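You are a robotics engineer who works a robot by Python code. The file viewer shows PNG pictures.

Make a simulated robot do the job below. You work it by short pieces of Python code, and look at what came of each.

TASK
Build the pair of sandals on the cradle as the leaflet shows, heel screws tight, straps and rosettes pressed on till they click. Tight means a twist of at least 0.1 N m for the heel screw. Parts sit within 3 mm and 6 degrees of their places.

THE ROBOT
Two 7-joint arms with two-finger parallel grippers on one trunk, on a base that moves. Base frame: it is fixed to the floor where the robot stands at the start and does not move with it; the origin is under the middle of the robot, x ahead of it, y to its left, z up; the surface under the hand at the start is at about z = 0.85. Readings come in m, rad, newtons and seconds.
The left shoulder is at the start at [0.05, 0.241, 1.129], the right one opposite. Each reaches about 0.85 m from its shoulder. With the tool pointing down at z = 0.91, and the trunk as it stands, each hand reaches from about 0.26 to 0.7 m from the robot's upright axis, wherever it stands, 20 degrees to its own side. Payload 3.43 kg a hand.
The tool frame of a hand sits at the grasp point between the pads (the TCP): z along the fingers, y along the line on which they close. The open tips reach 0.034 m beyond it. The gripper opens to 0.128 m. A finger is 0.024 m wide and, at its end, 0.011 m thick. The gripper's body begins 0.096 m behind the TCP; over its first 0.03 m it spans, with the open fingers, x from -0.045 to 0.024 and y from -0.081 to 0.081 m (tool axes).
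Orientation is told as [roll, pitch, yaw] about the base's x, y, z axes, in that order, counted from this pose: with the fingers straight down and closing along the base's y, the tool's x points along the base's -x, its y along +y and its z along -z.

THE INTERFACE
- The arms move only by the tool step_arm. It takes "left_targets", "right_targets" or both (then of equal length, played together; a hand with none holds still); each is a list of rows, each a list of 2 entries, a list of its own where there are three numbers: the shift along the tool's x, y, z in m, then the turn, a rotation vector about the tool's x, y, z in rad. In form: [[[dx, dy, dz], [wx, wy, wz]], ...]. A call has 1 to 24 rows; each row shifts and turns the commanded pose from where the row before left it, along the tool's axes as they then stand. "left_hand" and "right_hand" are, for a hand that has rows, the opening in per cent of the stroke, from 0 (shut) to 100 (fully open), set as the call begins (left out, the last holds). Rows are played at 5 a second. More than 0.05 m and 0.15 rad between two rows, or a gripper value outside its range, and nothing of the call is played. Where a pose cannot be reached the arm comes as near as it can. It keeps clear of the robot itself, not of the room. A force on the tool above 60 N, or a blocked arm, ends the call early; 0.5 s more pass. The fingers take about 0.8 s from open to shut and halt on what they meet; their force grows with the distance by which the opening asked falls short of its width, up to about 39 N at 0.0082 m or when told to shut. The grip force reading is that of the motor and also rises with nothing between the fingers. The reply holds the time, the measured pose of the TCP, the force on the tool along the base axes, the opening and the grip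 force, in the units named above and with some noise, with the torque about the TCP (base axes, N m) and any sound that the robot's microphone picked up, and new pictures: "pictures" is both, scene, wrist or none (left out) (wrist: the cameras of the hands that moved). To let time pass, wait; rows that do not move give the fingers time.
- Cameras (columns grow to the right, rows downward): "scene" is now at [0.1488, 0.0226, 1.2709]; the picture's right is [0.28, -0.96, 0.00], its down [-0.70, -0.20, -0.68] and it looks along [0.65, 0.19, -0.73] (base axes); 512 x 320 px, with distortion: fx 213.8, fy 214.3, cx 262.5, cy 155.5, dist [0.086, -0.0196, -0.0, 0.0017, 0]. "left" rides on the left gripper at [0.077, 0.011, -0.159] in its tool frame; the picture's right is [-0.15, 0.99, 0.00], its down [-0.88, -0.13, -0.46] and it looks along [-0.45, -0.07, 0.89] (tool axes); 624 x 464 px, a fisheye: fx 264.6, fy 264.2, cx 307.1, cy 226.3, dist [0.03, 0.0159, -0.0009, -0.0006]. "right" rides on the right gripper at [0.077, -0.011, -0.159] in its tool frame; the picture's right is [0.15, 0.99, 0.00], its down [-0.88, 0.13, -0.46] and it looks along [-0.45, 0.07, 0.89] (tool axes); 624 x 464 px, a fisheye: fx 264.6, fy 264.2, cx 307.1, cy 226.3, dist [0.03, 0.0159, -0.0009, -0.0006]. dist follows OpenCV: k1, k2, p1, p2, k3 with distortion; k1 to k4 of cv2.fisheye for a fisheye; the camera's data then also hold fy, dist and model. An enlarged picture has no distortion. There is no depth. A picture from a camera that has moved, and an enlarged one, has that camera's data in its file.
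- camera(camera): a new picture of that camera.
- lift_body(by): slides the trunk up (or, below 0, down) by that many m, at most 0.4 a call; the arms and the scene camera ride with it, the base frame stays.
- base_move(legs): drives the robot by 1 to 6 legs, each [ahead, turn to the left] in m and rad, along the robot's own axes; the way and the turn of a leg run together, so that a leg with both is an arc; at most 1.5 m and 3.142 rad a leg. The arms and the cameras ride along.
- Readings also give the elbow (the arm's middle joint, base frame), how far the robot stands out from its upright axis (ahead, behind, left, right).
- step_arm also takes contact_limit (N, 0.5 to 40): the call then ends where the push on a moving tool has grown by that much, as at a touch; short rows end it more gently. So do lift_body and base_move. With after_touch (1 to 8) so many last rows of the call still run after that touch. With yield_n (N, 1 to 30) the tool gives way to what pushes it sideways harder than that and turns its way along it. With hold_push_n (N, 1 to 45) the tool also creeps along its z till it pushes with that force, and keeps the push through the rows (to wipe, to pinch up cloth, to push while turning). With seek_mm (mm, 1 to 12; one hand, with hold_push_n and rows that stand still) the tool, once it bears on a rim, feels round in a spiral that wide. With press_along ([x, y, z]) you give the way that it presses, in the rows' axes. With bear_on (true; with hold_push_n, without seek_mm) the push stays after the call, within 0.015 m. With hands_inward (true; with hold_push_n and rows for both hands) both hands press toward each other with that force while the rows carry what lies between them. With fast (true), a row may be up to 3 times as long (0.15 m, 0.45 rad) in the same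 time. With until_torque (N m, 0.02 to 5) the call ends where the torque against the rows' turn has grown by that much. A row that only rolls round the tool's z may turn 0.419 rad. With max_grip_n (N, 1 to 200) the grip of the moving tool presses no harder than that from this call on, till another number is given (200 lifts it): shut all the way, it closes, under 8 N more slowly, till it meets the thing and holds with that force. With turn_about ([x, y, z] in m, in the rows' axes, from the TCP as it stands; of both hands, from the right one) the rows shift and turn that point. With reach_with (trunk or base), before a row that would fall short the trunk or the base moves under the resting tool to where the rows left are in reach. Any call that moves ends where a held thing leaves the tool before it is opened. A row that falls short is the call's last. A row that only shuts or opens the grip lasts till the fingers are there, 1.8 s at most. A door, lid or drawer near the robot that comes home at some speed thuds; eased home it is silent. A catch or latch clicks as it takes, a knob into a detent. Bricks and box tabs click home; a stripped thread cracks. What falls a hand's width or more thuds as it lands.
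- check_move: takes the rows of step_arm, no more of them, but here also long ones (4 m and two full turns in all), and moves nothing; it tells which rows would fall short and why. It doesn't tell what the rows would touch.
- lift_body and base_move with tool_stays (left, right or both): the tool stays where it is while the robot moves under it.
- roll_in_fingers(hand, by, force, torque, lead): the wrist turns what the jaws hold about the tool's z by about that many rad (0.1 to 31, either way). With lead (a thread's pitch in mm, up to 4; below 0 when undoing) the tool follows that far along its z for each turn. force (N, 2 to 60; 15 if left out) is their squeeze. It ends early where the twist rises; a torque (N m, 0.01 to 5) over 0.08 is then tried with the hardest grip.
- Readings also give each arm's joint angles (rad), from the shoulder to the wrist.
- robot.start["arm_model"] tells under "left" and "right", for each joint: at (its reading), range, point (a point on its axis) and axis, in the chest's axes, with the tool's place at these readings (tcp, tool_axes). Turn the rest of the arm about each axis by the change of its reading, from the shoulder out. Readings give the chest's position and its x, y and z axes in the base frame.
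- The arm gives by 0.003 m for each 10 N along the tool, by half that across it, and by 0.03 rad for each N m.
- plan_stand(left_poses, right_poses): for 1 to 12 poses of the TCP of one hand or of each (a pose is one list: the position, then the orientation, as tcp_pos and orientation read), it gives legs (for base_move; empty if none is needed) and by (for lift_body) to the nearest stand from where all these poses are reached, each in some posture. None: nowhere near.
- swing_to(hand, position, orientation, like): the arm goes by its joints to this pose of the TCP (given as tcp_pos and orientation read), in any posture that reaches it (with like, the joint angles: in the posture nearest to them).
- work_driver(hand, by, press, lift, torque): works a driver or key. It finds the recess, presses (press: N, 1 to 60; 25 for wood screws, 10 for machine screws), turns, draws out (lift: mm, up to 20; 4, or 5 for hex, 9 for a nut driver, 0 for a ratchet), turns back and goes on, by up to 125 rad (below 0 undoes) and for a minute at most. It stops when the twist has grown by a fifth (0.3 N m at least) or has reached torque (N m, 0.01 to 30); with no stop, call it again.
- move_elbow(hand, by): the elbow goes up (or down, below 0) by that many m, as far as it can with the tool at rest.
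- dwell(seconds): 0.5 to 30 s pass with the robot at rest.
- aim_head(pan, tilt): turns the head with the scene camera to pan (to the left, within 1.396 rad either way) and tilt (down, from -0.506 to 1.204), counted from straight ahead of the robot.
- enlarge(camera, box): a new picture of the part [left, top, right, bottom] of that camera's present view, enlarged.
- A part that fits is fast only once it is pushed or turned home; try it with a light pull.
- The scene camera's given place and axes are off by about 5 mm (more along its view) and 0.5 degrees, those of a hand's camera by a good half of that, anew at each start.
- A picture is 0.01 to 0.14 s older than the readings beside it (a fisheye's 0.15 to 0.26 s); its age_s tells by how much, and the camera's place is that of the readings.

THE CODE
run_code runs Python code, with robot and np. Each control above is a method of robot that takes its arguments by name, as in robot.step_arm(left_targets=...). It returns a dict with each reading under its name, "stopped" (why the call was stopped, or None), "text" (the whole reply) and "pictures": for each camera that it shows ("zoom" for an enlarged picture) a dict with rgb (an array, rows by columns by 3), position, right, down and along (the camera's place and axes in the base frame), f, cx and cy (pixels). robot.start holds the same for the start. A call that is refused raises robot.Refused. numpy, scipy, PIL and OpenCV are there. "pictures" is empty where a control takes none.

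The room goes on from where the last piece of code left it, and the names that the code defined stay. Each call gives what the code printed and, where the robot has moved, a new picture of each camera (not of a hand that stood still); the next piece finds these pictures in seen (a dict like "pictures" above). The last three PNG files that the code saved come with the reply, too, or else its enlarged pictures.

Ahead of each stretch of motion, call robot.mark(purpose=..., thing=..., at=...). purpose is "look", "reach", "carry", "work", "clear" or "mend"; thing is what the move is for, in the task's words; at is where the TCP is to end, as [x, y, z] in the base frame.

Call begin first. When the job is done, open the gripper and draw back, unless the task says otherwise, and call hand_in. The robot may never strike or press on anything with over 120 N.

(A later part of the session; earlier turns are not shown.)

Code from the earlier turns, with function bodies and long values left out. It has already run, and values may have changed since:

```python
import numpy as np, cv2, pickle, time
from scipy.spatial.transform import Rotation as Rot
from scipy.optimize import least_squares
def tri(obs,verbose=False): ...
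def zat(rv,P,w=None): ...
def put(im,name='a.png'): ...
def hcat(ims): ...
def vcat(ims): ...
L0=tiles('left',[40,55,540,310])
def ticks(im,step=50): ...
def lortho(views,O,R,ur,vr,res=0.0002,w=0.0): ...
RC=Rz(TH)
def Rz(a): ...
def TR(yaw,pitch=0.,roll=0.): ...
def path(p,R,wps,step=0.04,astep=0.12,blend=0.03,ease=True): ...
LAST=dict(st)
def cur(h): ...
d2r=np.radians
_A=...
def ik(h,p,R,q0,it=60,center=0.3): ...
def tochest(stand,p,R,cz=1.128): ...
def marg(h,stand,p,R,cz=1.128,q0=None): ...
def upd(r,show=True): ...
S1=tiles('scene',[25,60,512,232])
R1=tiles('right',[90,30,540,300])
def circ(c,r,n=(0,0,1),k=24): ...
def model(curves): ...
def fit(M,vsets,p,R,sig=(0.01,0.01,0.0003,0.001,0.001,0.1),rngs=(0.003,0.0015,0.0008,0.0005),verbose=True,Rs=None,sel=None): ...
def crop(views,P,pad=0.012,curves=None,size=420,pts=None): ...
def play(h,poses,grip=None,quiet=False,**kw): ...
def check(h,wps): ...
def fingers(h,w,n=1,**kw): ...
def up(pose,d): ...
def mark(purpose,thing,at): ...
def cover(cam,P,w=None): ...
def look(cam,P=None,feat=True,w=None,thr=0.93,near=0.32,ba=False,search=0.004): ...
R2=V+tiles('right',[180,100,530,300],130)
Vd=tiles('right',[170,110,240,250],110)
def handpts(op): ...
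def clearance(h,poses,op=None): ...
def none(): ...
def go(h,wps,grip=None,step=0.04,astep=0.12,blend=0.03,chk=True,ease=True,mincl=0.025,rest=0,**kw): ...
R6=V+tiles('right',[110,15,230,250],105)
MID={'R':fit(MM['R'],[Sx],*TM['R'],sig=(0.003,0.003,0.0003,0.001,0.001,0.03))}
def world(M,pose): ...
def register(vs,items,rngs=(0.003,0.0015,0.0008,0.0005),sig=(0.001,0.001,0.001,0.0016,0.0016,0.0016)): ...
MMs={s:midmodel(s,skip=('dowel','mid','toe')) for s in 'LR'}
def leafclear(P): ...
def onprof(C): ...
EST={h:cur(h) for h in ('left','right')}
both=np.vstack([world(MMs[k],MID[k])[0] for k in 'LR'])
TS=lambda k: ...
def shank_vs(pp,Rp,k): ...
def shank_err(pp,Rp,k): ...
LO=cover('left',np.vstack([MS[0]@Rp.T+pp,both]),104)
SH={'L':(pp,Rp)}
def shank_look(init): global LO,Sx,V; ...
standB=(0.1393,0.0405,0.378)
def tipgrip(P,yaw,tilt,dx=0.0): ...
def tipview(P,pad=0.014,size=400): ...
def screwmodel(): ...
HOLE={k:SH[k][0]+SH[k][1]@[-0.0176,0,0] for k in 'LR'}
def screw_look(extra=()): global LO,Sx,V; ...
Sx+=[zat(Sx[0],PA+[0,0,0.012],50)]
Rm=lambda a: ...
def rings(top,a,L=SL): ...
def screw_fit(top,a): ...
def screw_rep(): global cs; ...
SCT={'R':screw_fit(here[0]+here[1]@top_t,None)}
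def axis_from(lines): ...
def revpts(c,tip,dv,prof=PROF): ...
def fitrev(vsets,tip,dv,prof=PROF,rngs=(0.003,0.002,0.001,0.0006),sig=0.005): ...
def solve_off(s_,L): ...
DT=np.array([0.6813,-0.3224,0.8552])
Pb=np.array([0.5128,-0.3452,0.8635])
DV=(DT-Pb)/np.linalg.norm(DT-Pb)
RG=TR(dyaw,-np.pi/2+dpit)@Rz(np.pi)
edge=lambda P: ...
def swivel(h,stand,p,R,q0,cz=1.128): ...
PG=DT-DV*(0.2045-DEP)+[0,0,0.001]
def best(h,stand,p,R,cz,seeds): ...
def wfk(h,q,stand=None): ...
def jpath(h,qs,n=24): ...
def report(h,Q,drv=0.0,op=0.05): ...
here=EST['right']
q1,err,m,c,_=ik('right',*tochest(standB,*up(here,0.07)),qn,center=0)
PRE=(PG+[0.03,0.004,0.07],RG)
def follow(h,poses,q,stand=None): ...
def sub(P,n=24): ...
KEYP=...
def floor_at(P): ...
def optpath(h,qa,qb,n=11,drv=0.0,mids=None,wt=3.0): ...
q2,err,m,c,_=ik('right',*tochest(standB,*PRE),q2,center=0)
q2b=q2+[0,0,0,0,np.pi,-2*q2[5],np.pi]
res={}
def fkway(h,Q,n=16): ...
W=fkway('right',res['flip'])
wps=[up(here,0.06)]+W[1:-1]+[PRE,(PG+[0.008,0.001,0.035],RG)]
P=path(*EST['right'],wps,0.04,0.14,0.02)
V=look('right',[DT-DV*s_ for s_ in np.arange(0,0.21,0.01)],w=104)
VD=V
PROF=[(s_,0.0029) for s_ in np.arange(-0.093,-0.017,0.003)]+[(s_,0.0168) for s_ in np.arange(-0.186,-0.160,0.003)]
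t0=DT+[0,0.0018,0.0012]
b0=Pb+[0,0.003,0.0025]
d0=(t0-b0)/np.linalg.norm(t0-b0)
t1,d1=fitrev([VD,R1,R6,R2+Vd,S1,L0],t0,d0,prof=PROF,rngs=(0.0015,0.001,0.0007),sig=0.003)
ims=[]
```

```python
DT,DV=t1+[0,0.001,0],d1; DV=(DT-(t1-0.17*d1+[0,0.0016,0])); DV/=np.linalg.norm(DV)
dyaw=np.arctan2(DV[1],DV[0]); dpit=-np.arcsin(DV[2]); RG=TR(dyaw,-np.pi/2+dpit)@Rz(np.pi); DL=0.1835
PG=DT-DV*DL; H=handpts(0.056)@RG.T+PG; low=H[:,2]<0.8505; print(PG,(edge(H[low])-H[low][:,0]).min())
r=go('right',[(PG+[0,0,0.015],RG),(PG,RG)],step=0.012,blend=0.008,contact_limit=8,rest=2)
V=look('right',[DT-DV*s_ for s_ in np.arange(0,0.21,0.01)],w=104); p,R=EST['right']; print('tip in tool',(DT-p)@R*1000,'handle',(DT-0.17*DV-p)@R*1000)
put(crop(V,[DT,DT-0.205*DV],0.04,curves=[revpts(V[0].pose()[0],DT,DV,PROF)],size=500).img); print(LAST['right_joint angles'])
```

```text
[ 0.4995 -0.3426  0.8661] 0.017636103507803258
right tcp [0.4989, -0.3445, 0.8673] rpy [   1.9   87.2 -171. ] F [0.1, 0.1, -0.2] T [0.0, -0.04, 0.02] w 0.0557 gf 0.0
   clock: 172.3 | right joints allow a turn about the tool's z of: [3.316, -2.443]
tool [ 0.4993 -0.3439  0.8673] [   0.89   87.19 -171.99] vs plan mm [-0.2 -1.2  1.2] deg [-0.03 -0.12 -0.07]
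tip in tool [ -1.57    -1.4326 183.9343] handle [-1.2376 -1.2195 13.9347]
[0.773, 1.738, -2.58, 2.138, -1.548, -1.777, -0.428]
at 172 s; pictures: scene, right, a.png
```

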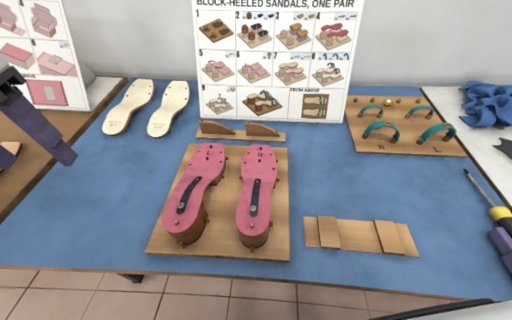

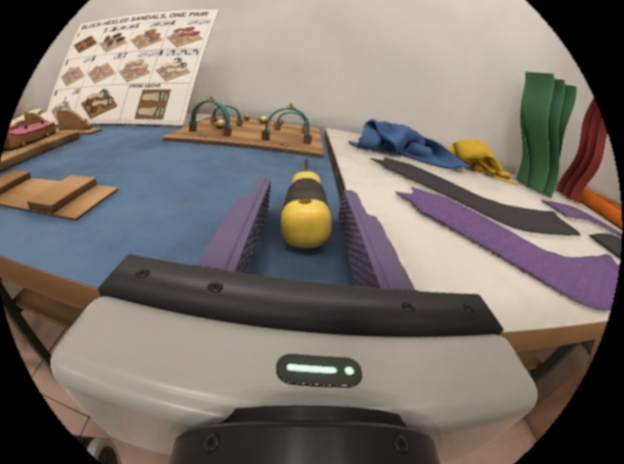

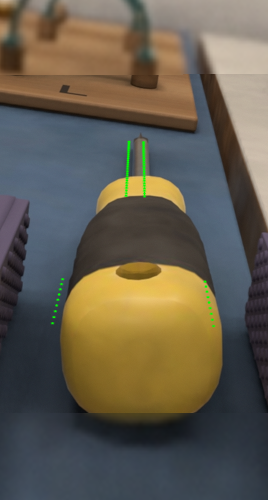

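```python
p,R=EST['right']; c=(p-[0,0,0.001],R)
r=play('right',[c],quiet=True)
r=fingers('right',0.0,max_grip_n=200)
V=look('right',[DT-DV*s_ for s_ in np.arange(0,0.21,0.01)],w=104); PICK=EST['right']; qp=np.array(LAST['right_joint angles'])
qa,err,m,c,_=ik('right',*tochest(standB,PICK[0]+[0.01,0,0.05],PICK[1]),qp,center=0.1); print(qa.round(2),m)
for yw in (-83,-110,-50):
    Rd=TR(d2r(yw)); qb,err,m,c,_=marg('right',standB,SCT['R']+[0,0,DL+0.04],Rd,q0=np.array([2.39,0.34,-1.66,1.76,-0.78,1.63,0.21])); print(yw,qb.round(2),round(m,2),round(c,3))
Rd=TR(d2r(-110)); qb=marg('right',standB,SCT['R']+[0,0,DL+0.04],Rd,q0=np.array([2.39,0.34,-1.66,1.76,-0.78,1.63,0.21]))[0]
Qd,cost=optpath('right',qa,qb,drv=DL,mids=[np.array([1.6,1.5,-1.7,2.2,-1.4,0.0,0.1])]); print(cost); print(Qd.round(2)); report('right',Qd,DL,0.034)
put(crop(V,[DT,DT-0.205*DV],0.04,size=400).img)
```

```text
right tcp [0.4996, -0.3435, 0.8662] rpy [   1.8   87.2 -171. ] F [-0.3, -0.2, 0.0] T [-0.01, 0.01, 0.03] w 0.0323 gf 39.0
   clock: 174.4 | right joints allow a turn about the tool's z of: [3.316, -2.443]
tool [ 0.4995 -0.3426  0.8664] [   0.77   87.19 -172.09] vs plan mm [0.3 1.3 0.1] deg [0.01 0.   0.02]
[ 0.49  1.95 -2.24  2.29 -1.59 -1.67 -0.39] 0.22032012055364758
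-83 [ 2.44  0.33 -1.67  1.7  -0.73  1.66  0.05] 0.35 0.098
-110 [ 2.44  0.33 -1.68  1.7  -0.73  1.66  0.52] 0.35 0.098
-50 [ 2.43  0.33 -1.66  1.7  -0.74  1.66 -0.52] 0.34 0.098
1.8946719028875216
[[ 0.49  1.95 -2.24  2.29 -1.59 -1.67 -0.39]
 [ 0.76  2.03 -2.04  2.31 -1.71 -1.35 -0.39]
 [ 1.02  2.   -1.9   2.29 -1.78 -1.   -0.38]
 [ 1.25  1.9  -1.8   2.28 -1.81 -0.64 -0.36]
 [ 1.47  1.75 -1.74  2.28 -1.79 -0.26 -0.32]
 [ 1.68  1.58 -1.7   2.28 -1.71  0.11 -0.25]
 [ 1.87  1.38 -1.67  2.26 -1.58  0.47 -0.14]
 [ 2.05  1.14 -1.65  2.19 -1.41  0.79 -0.01]
 [ 2.2   0.89 -1.64  2.08 -1.2   1.09  0.15]
 [ 2.34  0.62 -1.64  1.91 -0.97  1.36  0.33]
 [ 2.44  0.33 -1.68  1.7  -0.73  1.66  0.52]]
[ 0.51 -0.34  0.92] z [ 0.99  0.12 -0.05] low 0.88 tip [ 0.69 -0.32  0.91] elbow [ 0.33 -0.46  1.21] wrist [ 0.28 -0.37  0.93] body 0.2 leaf 0.28
[ 0.59 -0.27  0.98] z [0.92 0.36 0.16] low 0.9 tip [ 0.76 -0.21  1.01] elbow [ 0.3  -0.46  1.21] wrist [ 0.37 -0.36  0.94] body 0.2 leaf 0.19
[ 0.64 -0.2   1.02] z [0.8  0.56 0.22] low 0.91 tip [ 0.79 -0.1   1.06] elbow [ 0.29 -0.47  1.18] wrist [ 0.45 -0.33  0.97] body 0.2 leaf 0.12
[ 0.67 -0.13  1.05] z [0.69 0.7  0.18] low 0.94 tip [0.8  0.   1.08] elbow [ 0.31 -0.47  1.15] wrist [ 0.51 -0.29  1.01] body 0.2 leaf 0.11
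[ 0.69 -0.05  1.07] z [0.59 0.8  0.05] low 0.99 tip [0.8  0.09 1.08] elbow [ 0.35 -0.47  1.13] wrist [ 0.55 -0.24  1.06] body 0.21 leaf 0.1
[0.68 0.01 1.09] z [ 0.48  0.87 -0.13] low 1.03 tip [0.77 0.17 1.07] elbow [ 0.41 -0.45  1.13] wrist [ 0.57 -0.19  1.12] body 0.21 leaf 0.11
[0.65 0.07 1.11] z [ 0.36  0.87 -0.34] low 1.07 tip [0.72 0.23 1.04] elbow [ 0.46 -0.42  1.15] wrist [ 0.57 -0.14  1.19] body 0.21 leaf 0.13
[0.61 0.1  1.12] z [ 0.24  0.79 -0.57] low 1.08 tip [0.65 0.25 1.01] elbow [ 0.5  -0.37  1.19] wrist [ 0.55 -0.08  1.25] body 0.19 leaf 0.17
[0.56 0.12 1.13] z [ 0.15  0.61 -0.78] low 1.09 tip [0.59 0.24 0.99] elbow [ 0.52 -0.31  1.25] wrist [ 0.53 -0.02  1.31] body 0.16 leaf 0.21
[0.51 0.13 1.14] z [ 0.07  0.35 -0.93] low 1.11 tip [0.52 0.2  0.97] elbow [ 0.51 -0.25  1.31] wrist [0.49 0.05 1.36] body 0.13 leaf 0.27
[0.45 0.13 1.16] z [ 0.  0. -1.] low 1.13 tip [0.45 0.13 0.98] elbow [ 0.49 -0.17  1.36] wrist [0.45 0.13 1.4 ] body 0.1 leaf 0.34
at 174 s; pictures: scene, right, a.png
```

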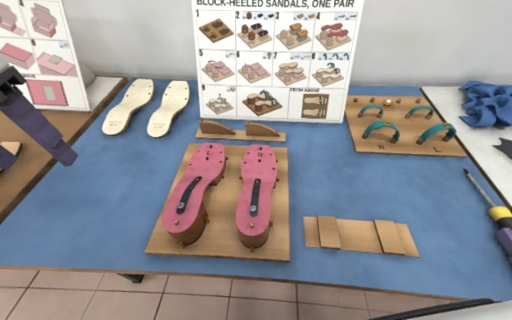

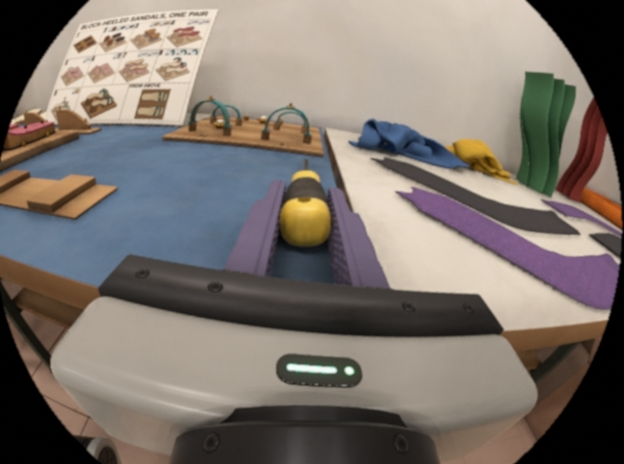

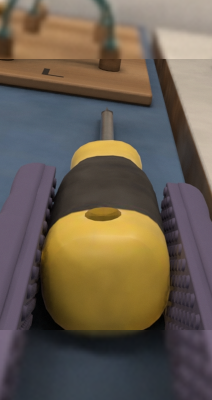

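```python
W=fkway('right',Qd)
HOV=(SCT['R']+[0,0,DL+0.013],Rd)
wps=[(PICK[0]+[0.0,0,0.04],PICK[1])]+W[1:-1]+[up(HOV,0.02),HOV]
P=path(*EST['right'],wps,0.04,0.13,0.02); print(len(P),clearance('right',P),check('right',sub(P)))
assert 'every row' in check('right',sub(P))
mark('carry','screwdriver',HOV[0])
r=play('right',P+[P[-1]]*2)
print(LAST['right_joint angles'])
def drv_look(k):
    global V,LO,Sx
    p,R=EST['right']; tipP=p+R[:,2]*DL; line=[tipP-R[:,2]*x for x in np.arange(0,0.1,0.01)]; it=[(MMs['L'],MID['L']),(MMs['R'],MID['R'])]
    V=cover('right',np.vstack([both,line]),104); register(V,it)
    LO=cover('left',np.vstack([both,line]),104); register(LO,it); LO+=[zat(LO[0],tipP,60)]
    Sx=cover('scene',np.vstack([both,line])); register(Sx,it,sig=(0.0005,)*3+(0.0007,)*3); Sx+=[zat(Sx[0],tipP,50)]
    p,R=EST['right']; return p+R[:,2]*DL,R[:,2]
t0,d0=drv_look('R')
cs=[crop(x,[t0+[0,0,0.03],HOLE['R']],0.012,pts=[t0,SCT['R']],size=520) for x in (V,LO,Sx)]; put(hcat([ticks(c.img) for c in cs])); print([c.img.shape for c in cs])
```

```text
26 0.17803225895439473 every row is in reach
right tcp [0.4469, 0.1256, 1.134] rpy [  -0.3    0.2 -110. ] F [-0.4, 0.3, -1.2] T [0.03, -0.05, 0.0] w 0.0325 gf 38.7
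   clock: 181.2 | right joints allow a turn about the tool's z of: [2.967, -3.84]
[2.133, 0.344, -1.384, 1.791, -0.956, 1.782, 0.726]
register right mm [-0.16 -2.9  -1.53] deg [ 0.36 -0.33 -0.04]
register left mm [1.56 0.26 0.29] deg [ 0.19  0.01 -0.01]
register scene mm [-0.03 -0.31 -1.33] deg [ 0.09 -0.13 -0.  ]
[(520, 362, 3), (358, 520, 3), (520, 276, 3)]
at 181 s; pictures: scene, right, a.png
```

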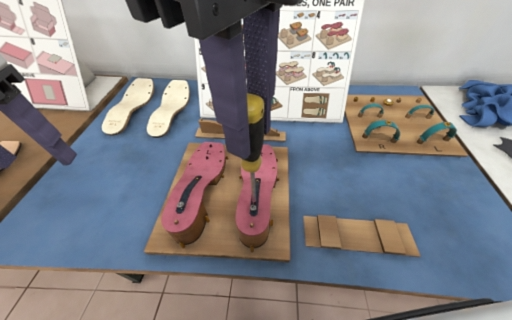

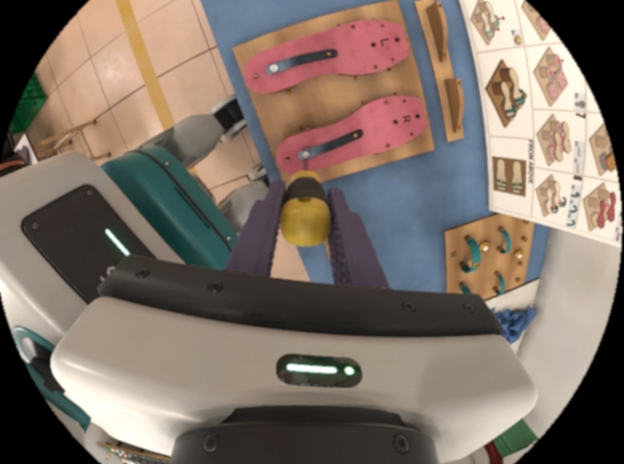

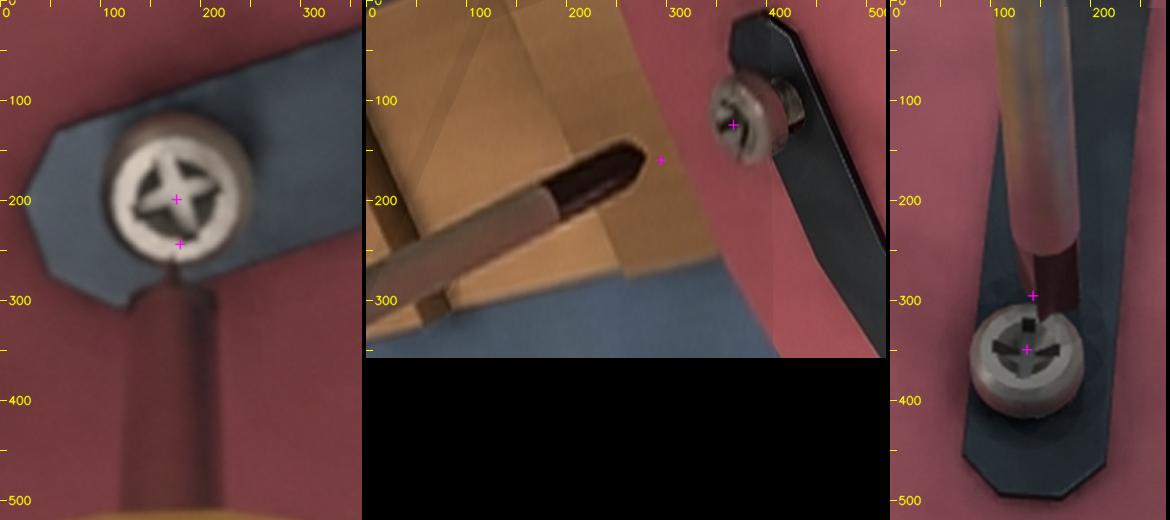

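```python
PROF2=[(s_,0.0029) for s_ in np.arange(-0.093,-0.017,0.002)]
tp,e=tri([(cs[1],(278,151)),(cs[2],(160,318))]); print(tp,e)
t1,d1=fitrev([V,LO,Sx],tp,d0,prof=PROF2,rngs=(0.0015,0.001,0.0006),sig=0.003)
pp_,dd=cs[1].ray((278,151)); A=np.stack([d1,-dd[0]],1); x=np.linalg.lstsq(A,pp_-t1,rcond=None)[0]; t1=t1+d1*x[0]
p,R=EST['right']; tipd=(t1-p)@R; axd=R.T@d1; print('tip in tool',tipd*1000,'axis in tool',axd,'handle',(tipd-axd*0.18)*1000)
Mx=model([(circ([0,0,0],0.0044),0.0006,True)])
hd,_=fit(Mx,[V,LO,Sx],SCT['R'],np.eye(3),sig=(0.001,0.001,0.001,1e-4,1e-4,1e-4),rngs=(0.0007,0.0005,0.0004)); SCT['R']=hd
print('tip vs head',(t1-hd)@RC*1000,'driver axis',d1)
cs=[crop(x,[t1+[0,0,0.03],HOLE['R']],0.012,pts=[t1,hd],curves=[revpts(x[0].pose()[0],t1,d1,PROF2),circ(hd,0.0044)],size=400) for x in (V,LO,Sx)]; put(hcat([c.img for c in cs]))
```

```text
[0.4474 0.1238 0.9484] [0.37 0.37]
axis [0.4481 0.1238 0.9484] [-0.0034 -0.0079 -1.    ] moved [-0.  -0.7 -3.3 -1.7] n 158 med 0.11
tip in tool [ -2.299   -0.1997 183.1009] axis in tool [-0.0201  0.0015  0.9998] handle [ 1.3136 -0.4702  3.1374]
fit p [0.449 0.127 0.938] rpy [ 0. -0.  0.] moved mm [-0.06  0.17  0.93] deg [ 0. -0.  0.] n 127 med 0.11
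tip vs head [-1.2153 -3.0893 10.5439] driver axis [-0.0034 -0.0079 -1.    ]
at 181 s; pictures: a.png
```

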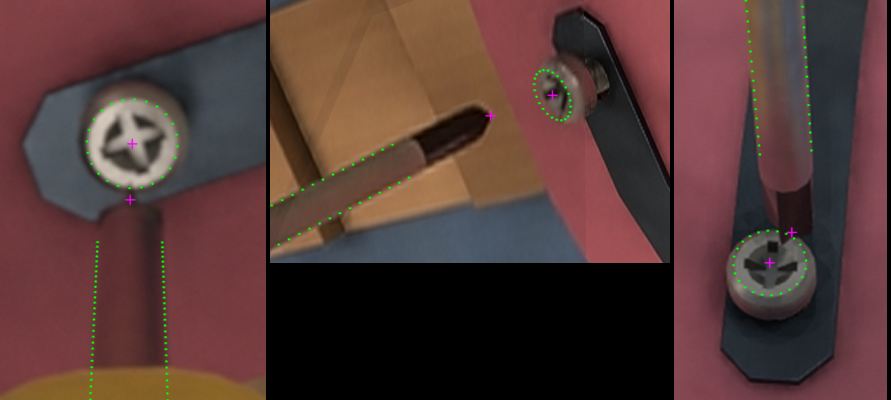

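```python
p,R=cur('right'); EST['right']=(p,R)
Rv=Rot.from_rotvec(np.cross(R[:,2],[0,0,-1.])).as_matrix()@R
tipw=p+R@[-0.0015,0,DL]; newtip=tipw+RC@[0.0009,0.0022,-0.0045]
T=(newtip-Rv@[-0.0015,0,DL],Rv)
r=go('right',[T],step=0.003,ease=False,rest=2)
def drv_rep(k,hd0):
    global cs
    t0,d0=drv_look(k); p,R=EST['right']; t0=p+R@tipd; d0=R@axd
    t1,d1=fitrev([V,LO,Sx],t0,d0,prof=PROF2,rngs=(0.0015,0.001,0.0006),sig=0.003)
    hd,_=fit(Mx,[V,LO,Sx],hd0,np.eye(3),sig=(0.001,0.001,0.001,1e-4,1e-4,1e-4),rngs=(0.0007,0.0005,0.0004),verbose=False)
    print('tip vs head',((t1-hd)@RC*1000).round(1),'head above shank',((hd-HOLE[k])@RC*1000).round(1))
    cs=[crop(x,[t1+[0,0,0.025],HOLE[k]],0.010,pts=[t1,hd],curves=[revpts(x[0].pose()[0],t1,d1,PROF2)],size=450) for x in (V,LO,Sx)]; put(hcat([ticks(c.img) for c in cs])); return t1,hd
t1,hd=drv_rep('R',SCT['R'])
```

```text
right tcp [0.4477, 0.1277, 1.128] rpy [   0.5   -0.1 -110. ] F [-1.0, 0.5, -1.8] T [0.02, 0.01, 0.0] w 0.0325 gf 38.4
   clock: 182.3 | right joints allow a turn about the tool's z of: [2.967, -3.84]
register right mm [-0.97 -1.64 -1.11] deg [ 0.44 -0.26 -0.  ]
register left mm [-0.31 -0.52  0.23] deg [ 0.12 -0.04 -0.01]
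register scene mm [ 0.11 -0.34 -1.44] deg [ 0.1  -0.13 -0.01]
axis [0.4489 0.1252 0.9437] [ 0.0073 -0.0132 -0.9999] moved [ 0.3 -0.   0.9 -0.1] n 164 med 0.09
tip vs head [-0.4 -1.8  6.4] head above shank [-0.2  0.6  9.2]
at 182 s; pictures: scene, right, a.png
```

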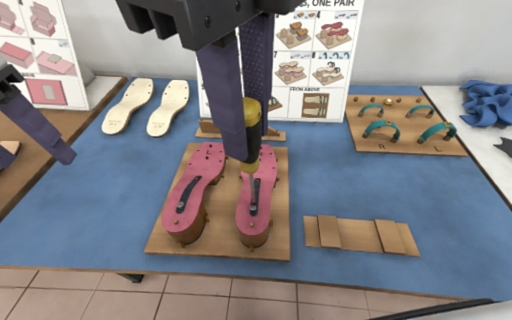

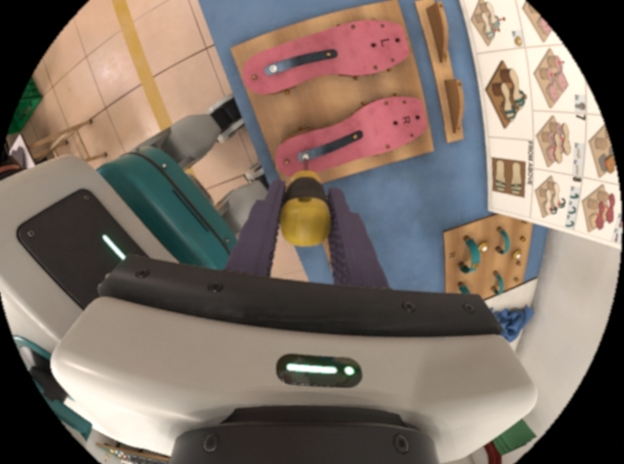

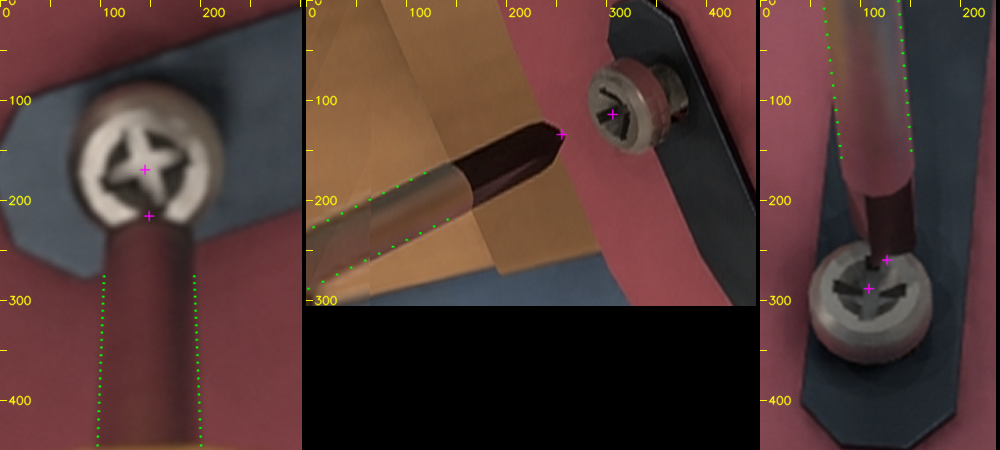

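```python
import inspect
p,R=EST['right']
q=p+RC@np.array([0.0003,0.0012,-0.001])
mark('work','right heel screw',q+[0,0,-0.012])
play('right',[(q,R)]*2)
r=upd(robot.work_driver(hand='right',by=70,press=10,lift=4,torque=0.2))
print(r['text']); EST['right']=cur('right')
```

```text
right tcp [0.4476, 0.1286, 1.1273] rpy [   0.5   -0.1 -110. ] F [-0.7, 0.3, -1.3] T [0.0, -0.03, -0.03] w 0.0325 gf 38.9
   clock: 182.8 | right joints allow a turn about the tool's z of: [2.967, -3.84]
clock: 240.7
left_tcp_pos: [0.4472, 0.4791, 1.0181]
left_orientation: [0.005, 0.0, 0.258]
left_wrist_force: [0.9, 0.8, 0.2]
left_ft_torque: [-0.04, 0.01, 0.01]
left_grip_width: 0.0774
left_grip_force: 0.1
left_joint angles: [1.909, 0.983, -1.623, 1.758, -1.346, 1.763, -2.471]
left_elbow: [0.1684, 0.5781, 1.1938]
right_tcp_pos: [0.4479, 0.1265, 1.1217]
right_orientation: [0.001, 0.018, 2.18]
right_wrist_force: [0.1, -0.3, -1.0]
right_ft_torque: [0.0, 0.01, 0.0]
right_grip_width: 0.0325
right_grip_force: 38.9
right_joint angles: [2.833, 0.159, -2.199, 1.805, -0.367, 1.307, 2.354]
right_elbow: [0.3839, -0.1584, 1.4236]
trunk travel left (down, up): [-0.302, 0.099]
robot x, y, heading: [0.1379, 0.0426, 0.376]
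stands out: [0.497, 0.28, 0.552, 0.335]
chest position: [0.1405, 0.0412, 1.1316]
chest axes: [[0.9287, 0.3709, -0.0001], [-0.3709, 0.9287, 0.0001], [0.0001, 0.0, 1.0]]
head pan, tilt: [-0.201, 0.85]
turned: 15.307
at 241 s; pictures: scene, right
```

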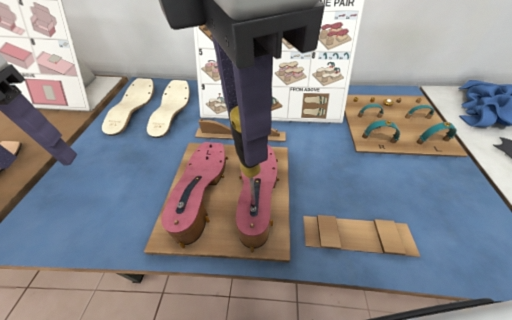

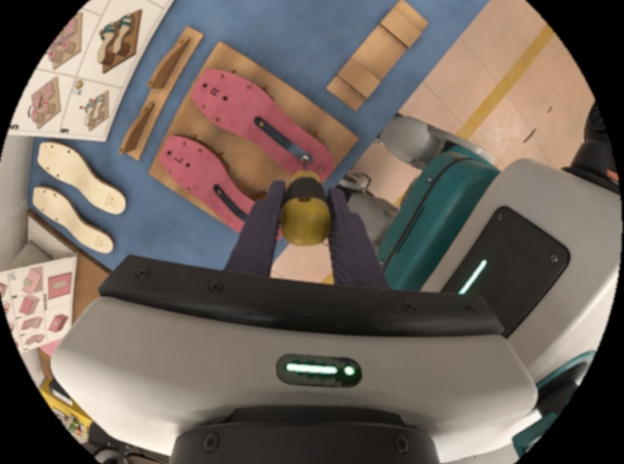

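```python
print({k:v for k,v in r.items() if k not in ('text','pictures') and not k.startswith(('left_','right_'))})
t1,hd=drv_rep('R',HOLE['R']+[0,0,0.0068])
```

```text
{'stopped': None, 'clock': 240.7, 'trunk travel left (down, up)': [-0.302, 0.099], 'robot x, y, heading': [0.1379, 0.0426, 0.376], 'stands out': [0.497, 0.28, 0.552, 0.335], 'chest position': [0.1405, 0.0412, 1.1316], 'chest axes': [[0.9287, 0.3709, -0.0001], [-0.3709, 0.9287, 0.0001], [0.0001, 0.0, 1.0]], 'head pan, tilt': [-0.201, 0.85], 'turned': 15.307}
register right mm [-1.5  -0.48 -1.09] deg [-0.05 -0.23 -0.08]
register left mm [0.7  0.35 0.13] deg [ 0.2  -0.11  0.03]
register scene mm [ 0.44  0.18 -1.55] deg [ 0.05 -0.12 -0.  ]
axis [0.4486 0.1259 0.9375] [ 0.0039 -0.0054 -1.    ] moved [-0.1  0.5 -0.9  1.2] n 157 med 0.11
tip vs head [-1.6 -0.4  2.8] head above shank [ 0.8 -0.1  6.6]
at 241 s; pictures: a.png
```

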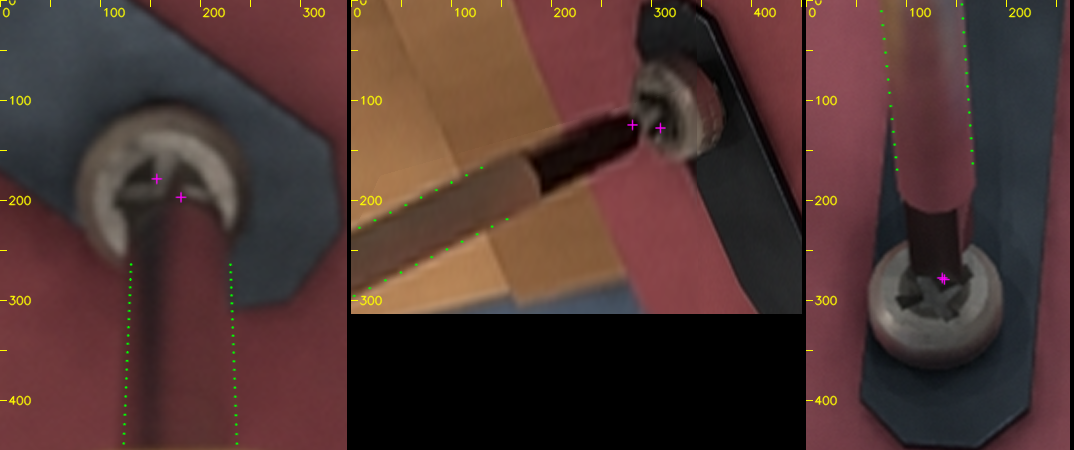

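```python
p,R=EST['right']
q=p+RC@np.array([0.0011,0.0002,0.0005])
play('right',[(q,R)],quiet=True)
r=upd(robot.work_driver(hand='right',by=70,press=10,lift=4,torque=0.2))
def wd(r): print({k:v for k,v in r.items() if k not in ('text','pictures') and not k.startswith(('left_','chest','head','stands','trunk'))}); print(r['text'].split('\n')[-4:])
wd(r); EST['right']=cur('right')
t1,hd=drv_rep('R',HOLE['R']+[0,0,0.0043])
```

```text
{'stopped': None, 'clock': 290.0, 'right_tcp_pos': [0.4457, 0.1252, 1.1211], 'right_orientation': [-0.004, 0.018, 1.933], 'right_wrist_force': [-0.5, 0.1, -1.0], 'right_ft_torque': [-0.04, 0.0, 0.0], 'right_grip_width': 0.0325, 'right_grip_force': 38.2, 'right_joint angles': [2.896, 0.113, -2.267, 1.806, -0.286, 1.285, 2.524], 'right_elbow': [0.3667, -0.152, 1.4255], 'robot x, y, heading': [0.1379, 0.0426, 0.376], 'turned': 3.334}
['chest position: [0.1401, 0.0406, 1.1299]', 'chest axes: [[0.9287, 0.3709, 0.0], [-0.3709, 0.9287, 0.0], [0.0, 0.0, 1.0]]', 'head pan, tilt: [-0.201, 0.85]', 'turned: 3.334']
register right mm [-0.34  1.49 -3.03] deg [-0.15 -0.18 -0.04]
register left mm [0.82 0.18 0.46] deg [ 0.25 -0.08  0.05]
register scene mm [ 0.3   0.39 -2.14] deg [ 0.03 -0.13 -0.02]
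axis [0.4488 0.1263 0.935 ] [ 0.0098 -0.0024 -0.9999] moved [-0.2  0.2 -0.8  1.1] n 169 med 0.16
tip vs head [-1.1 -0.6  2.4] head above shank [0.6 0.5 4.5]
at 290 s; pictures: scene, right, a.png
```

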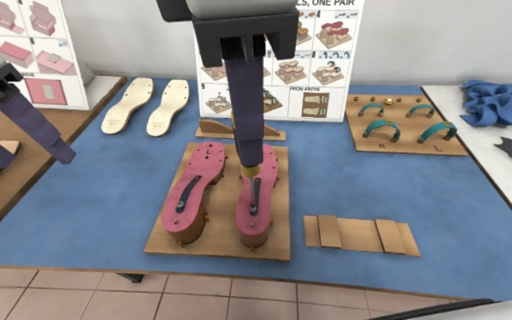

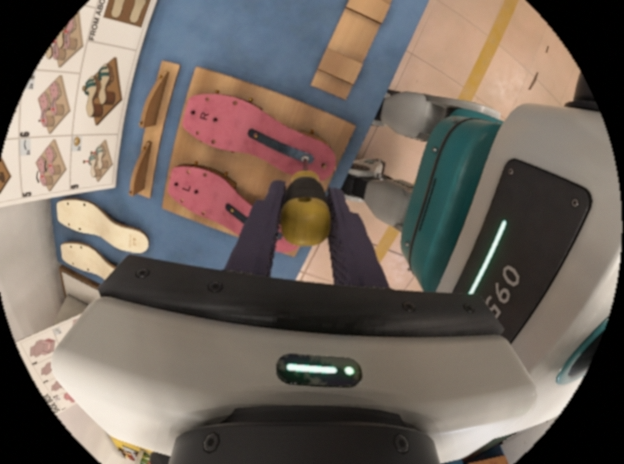

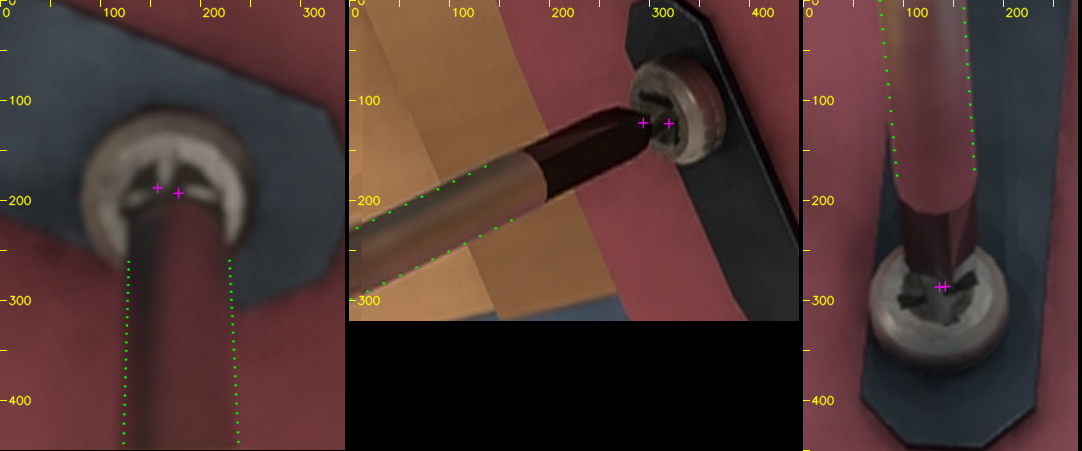

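```python
print(r['text'])
for z in (0.003,0.0045,0.006,0.007):
    h_,_=fit(Mx,[V,LO,Sx],HOLE['R']+[0,0,z],np.eye(3),sig=(0.001,0.001,0.002,1e-4,1e-4,1e-4),rngs=(0.001,0.0007,0.0005,0.0004),verbose=True)
    print(z,((h_-HOLE['R'])@RC*1000).round(1))
print(Mx[0].min(0),Mx[0].max(0),len(Mx[0]))
ims=[crop(x,[HOLE['R']+[0,0,0.012],HOLE['R']],0.010,size=500).img for x in (V,LO,Sx)]
put(hcat(ims))
```

```text
clock: 290.0
left_tcp_pos: [0.4471, 0.4791, 1.0182]
left_orientation: [0.005, 0.0, 0.258]
left_wrist_force: [0.0, -0.2, 0.1]
left_ft_torque: [0.01, 0.0, 0.02]
left_grip_width: 0.0774
left_grip_force: 0.1
left_joint angles: [1.913, 0.981, -1.621, 1.754, -1.344, 1.768, -2.471]
left_elbow: [0.1696, 0.5757, 1.1923]
right_tcp_pos: [0.4457, 0.1252, 1.1211]
right_orientation: [-0.004, 0.018, 1.933]
right_wrist_force: [-0.5, 0.1, -1.0]
right_ft_torque: [-0.04, 0.0, 0.0]
right_grip_width: 0.0325
right_grip_force: 38.2
right_joint angles: [2.896, 0.113, -2.267, 1.806, -0.286, 1.285, 2.524]
right_elbow: [0.3667, -0.152, 1.4255]
trunk travel left (down, up): [-0.301, 0.1]
robot x, y, heading: [0.1379, 0.0426, 0.376]
stands out: [0.497, 0.28, 0.551, 0.324]
chest position: [0.1401, 0.0406, 1.1299]
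chest axes: [[0.9287, 0.3709, 0.0], [-0.3709, 0.9287, 0.0], [0.0, 0.0, 1.0]]
head pan, tilt: [-0.201, 0.85]
turned: 3.334
fit p [0.4488 0.1263 0.9312] rpy [-0.  0.  0.] moved mm [-0.52 -0.18  0.05] deg [-0.  0.  0.] n 104 med 0.23
0.003 [-0.5 -0.1  3. ]
fit p [0.4499 0.1259 0.9318] rpy [ 0. -0. -0.] moved mm [ 0.5  -0.6  -0.78] deg [ 0. -0. -0.] n 86 med 0.19
0.0045 [ 0.4 -0.7  3.7]
fit p [0.4502 0.1267 0.934 ] rpy [ 0. -0.  0.] moved mm [ 0.79  0.25 -0.09] deg [ 0. -0.  0.] n 101 med 0.22
0.006 [0.8 0.2 5.9]
fit p [0.4499 0.1263 0.9352] rpy [ 0. -0.  0.] moved mm [ 0.49 -0.14  0.13] deg [ 0. -0.  0.] n 82 med 0.21
0.007 [ 0.5 -0.2  7.1]
[-0.0044 -0.0044  0.    ] [0.0044 0.0044 0.    ] 45
at 290 s; pictures: a.png
```

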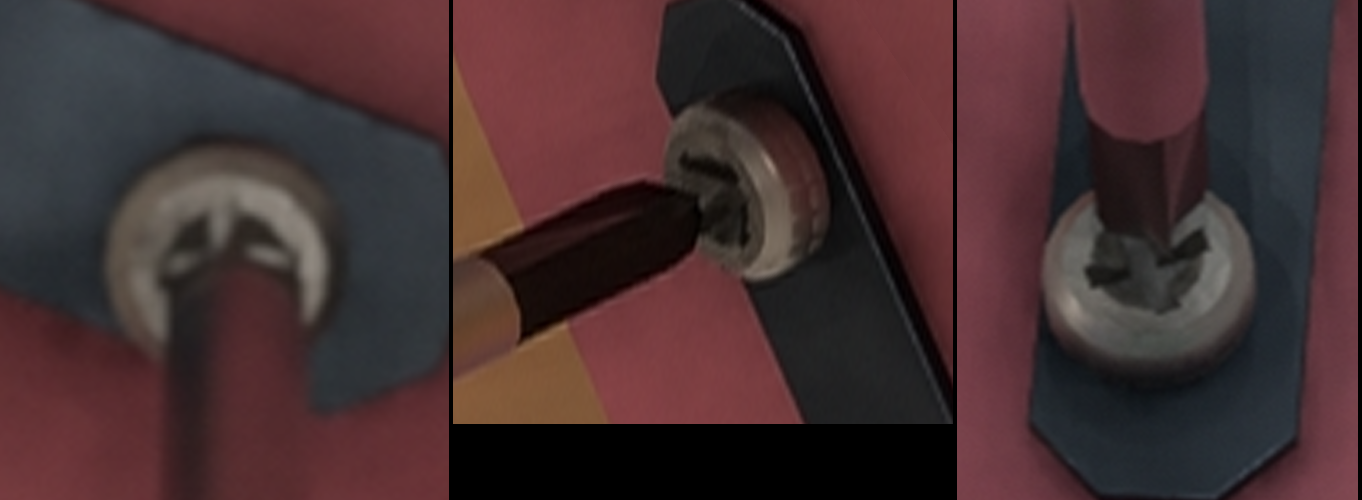

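```python
def headviews(k,zs=(0.004,0.006),vsets=None):
    ims=[]
    for x in vsets or (V,LO,Sx):
        row=[]
        for z in zs:
            C=HOLE[k]+[0,0,z]; a=np.linspace(0,2*np.pi,36); ring=lambda r,dz:C+np.c_[r*np.cos(a),r*np.sin(a),np.full_like(a,dz)]
            Ws=world(*((SHM if 'SHM' in globals() else MMs[k]),SH[k] if 'SHM' in globals() else MID[k]))[0] if False else np.zeros((0,3))
            row.append(crop(x,[HOLE[k]+[0,0,0.008],HOLE[k]],0.010,size=430,curves=[ring(0.0044,0),ring(0.0056,-0.004)]).img)
        ims.append(vcat(row))
    put(hcat(ims))
headviews('R')
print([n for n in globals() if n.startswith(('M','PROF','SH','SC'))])
for x in (V,LO,Sx): print(x[0].pose()[0])
```

```text
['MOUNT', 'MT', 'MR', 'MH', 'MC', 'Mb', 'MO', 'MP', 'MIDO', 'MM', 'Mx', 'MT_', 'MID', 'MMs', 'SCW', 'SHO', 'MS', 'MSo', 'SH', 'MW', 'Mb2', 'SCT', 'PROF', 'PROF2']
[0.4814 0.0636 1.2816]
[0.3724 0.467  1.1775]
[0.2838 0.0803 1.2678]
at 290 s; pictures: a.png
```

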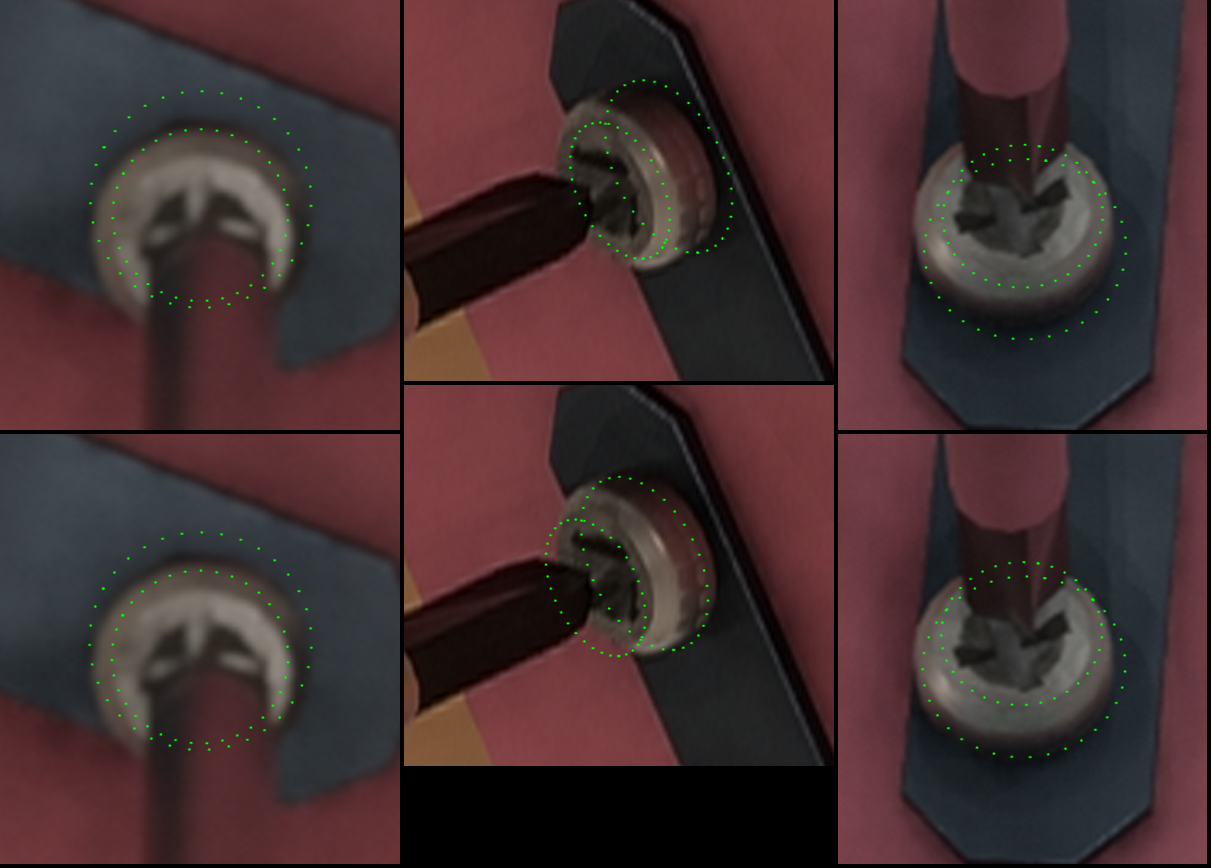

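```python
p,R=EST['right']
q=p+RC@np.array([0.0008,0.0004,0.0012])
play('right',[(q,R)],quiet=True)
r=upd(robot.work_driver(hand='right',by=70,press=10,lift=4,torque=0.2))
wd(r); EST['right']=cur('right')
drv_look('R'); headviews('R',(0.003,0.0045))
```

```text
{'stopped': None, 'clock': 339.7, 'right_tcp_pos': [0.4456, 0.1255, 1.1195], 'right_orientation': [0.0, 0.018, 2.028], 'right_wrist_force': [0.0, -0.3, -0.7], 'right_ft_torque': [-0.01, 0.0, 0.05], 'right_grip_width': 0.0326, 'right_grip_force': 38.2, 'right_joint angles': [2.848, 0.15, -2.217, 1.815, -0.347, 1.293, 2.489], 'right_elbow': [0.3817, -0.1544, 1.4262], 'robot x, y, heading': [0.1379, 0.0426, 0.376], 'turned': 2.985}
['chest position: [0.1392, 0.0406, 1.1307]', 'chest axes: [[0.9287, 0.3709, 0.0], [-0.3709, 0.9287, 0.0], [-0.0001, 0.0, 1.0]]', 'head pan, tilt: [-0.201, 0.85]', 'turned: 2.985']
register right mm [-2.44  1.61 -4.11] deg [-0.04 -0.64 -0.29]
register left mm [ 0.9  -0.78  1.28] deg [ 0.42 -0.04  0.06]
register scene mm [-1.25  1.04 -4.37] deg [ 0.1  -0.44 -0.11]
at 340 s; pictures: scene, right, a.png
```

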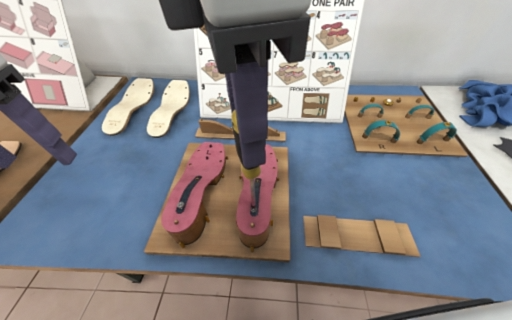

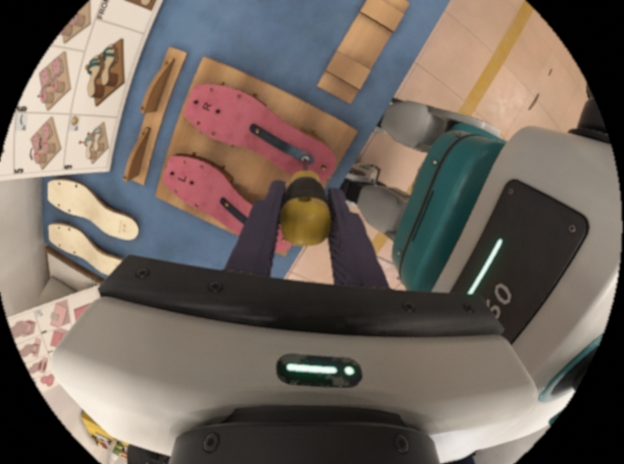

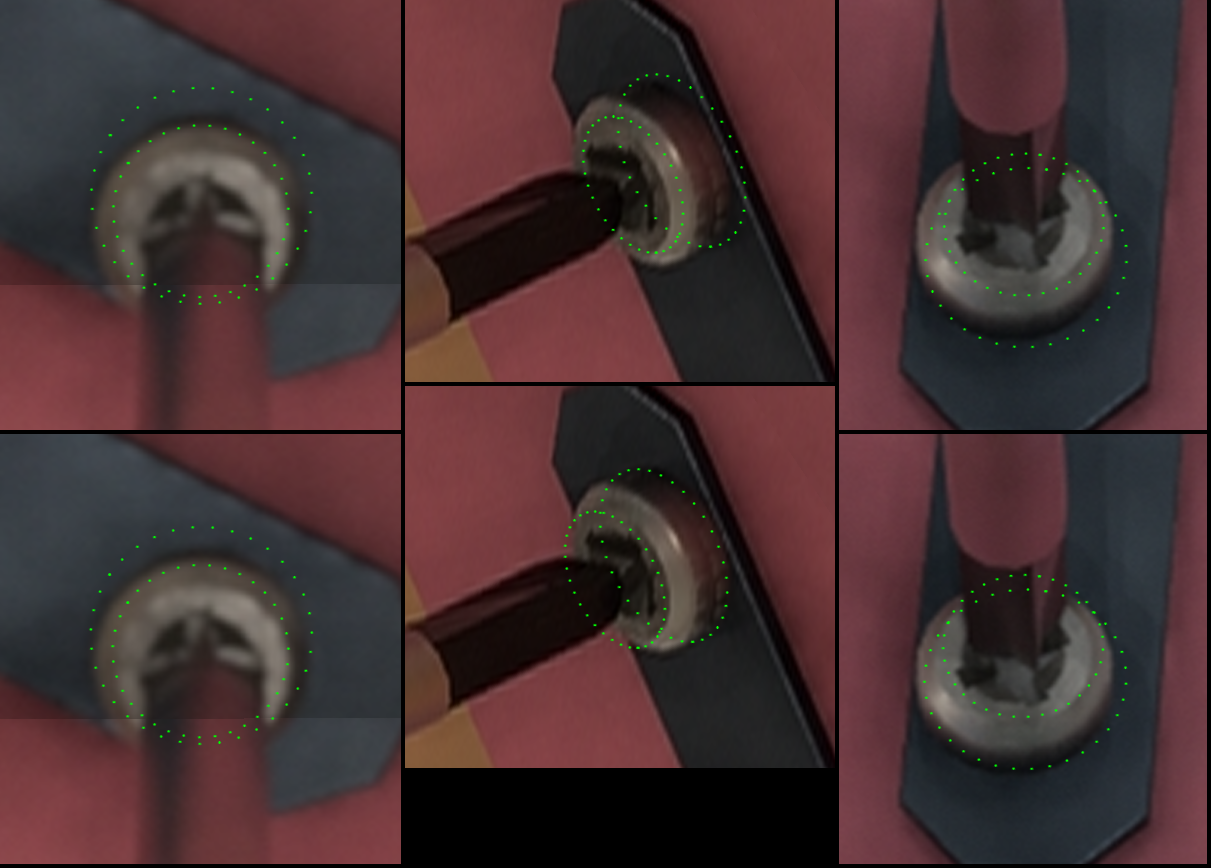

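```python
Sx=look('scene',both); LO=look('left',both,w=104)
for k in 'LR':
    p_,R_=fit(MMs[k],[Sx,LO],*MID[k],sig=(0.003,0.003,0.003,0.02,0.02,0.02))
    print(k,((p_-MID[k][0])@RC*1000).round(2))
Wm=world(MMs['R'],MID['R'])[0]
put(hcat([crop(x,np.vstack([Wm,Wm-[0,0,0.05]]),0.01,curves=[Wm],size=900).img for x in (Sx,LO)]))
```

```text
locate scene 2 deg [-0.   -0.01 -0.  ] mm [ 0. -0.  0.] res {} rms 0.01
no obs
tool [0.448  0.4796 1.0199] [ 0.64 -0.15 14.89] vs plan mm [0. 0. 0.] deg [0. 0. 0.]
fit p [0.451  0.2517 0.9269] rpy [0.19 0.16 6.5 ] moved mm [-0.12  0.28 -0.02] deg [ 0.08  0.07 -0.2 ] n 636 med 0.15
L [-0.12  0.28 -0.02]
fit p [0.4673 0.1279 0.9263] rpy [0.31 0.14 6.93] moved mm [ 0.57 -1.38 -0.59] deg [0.33 0.09 0.14] n 503 med 0.1
R [ 0.57 -1.38 -0.59]
at 340 s; pictures: a.png
```

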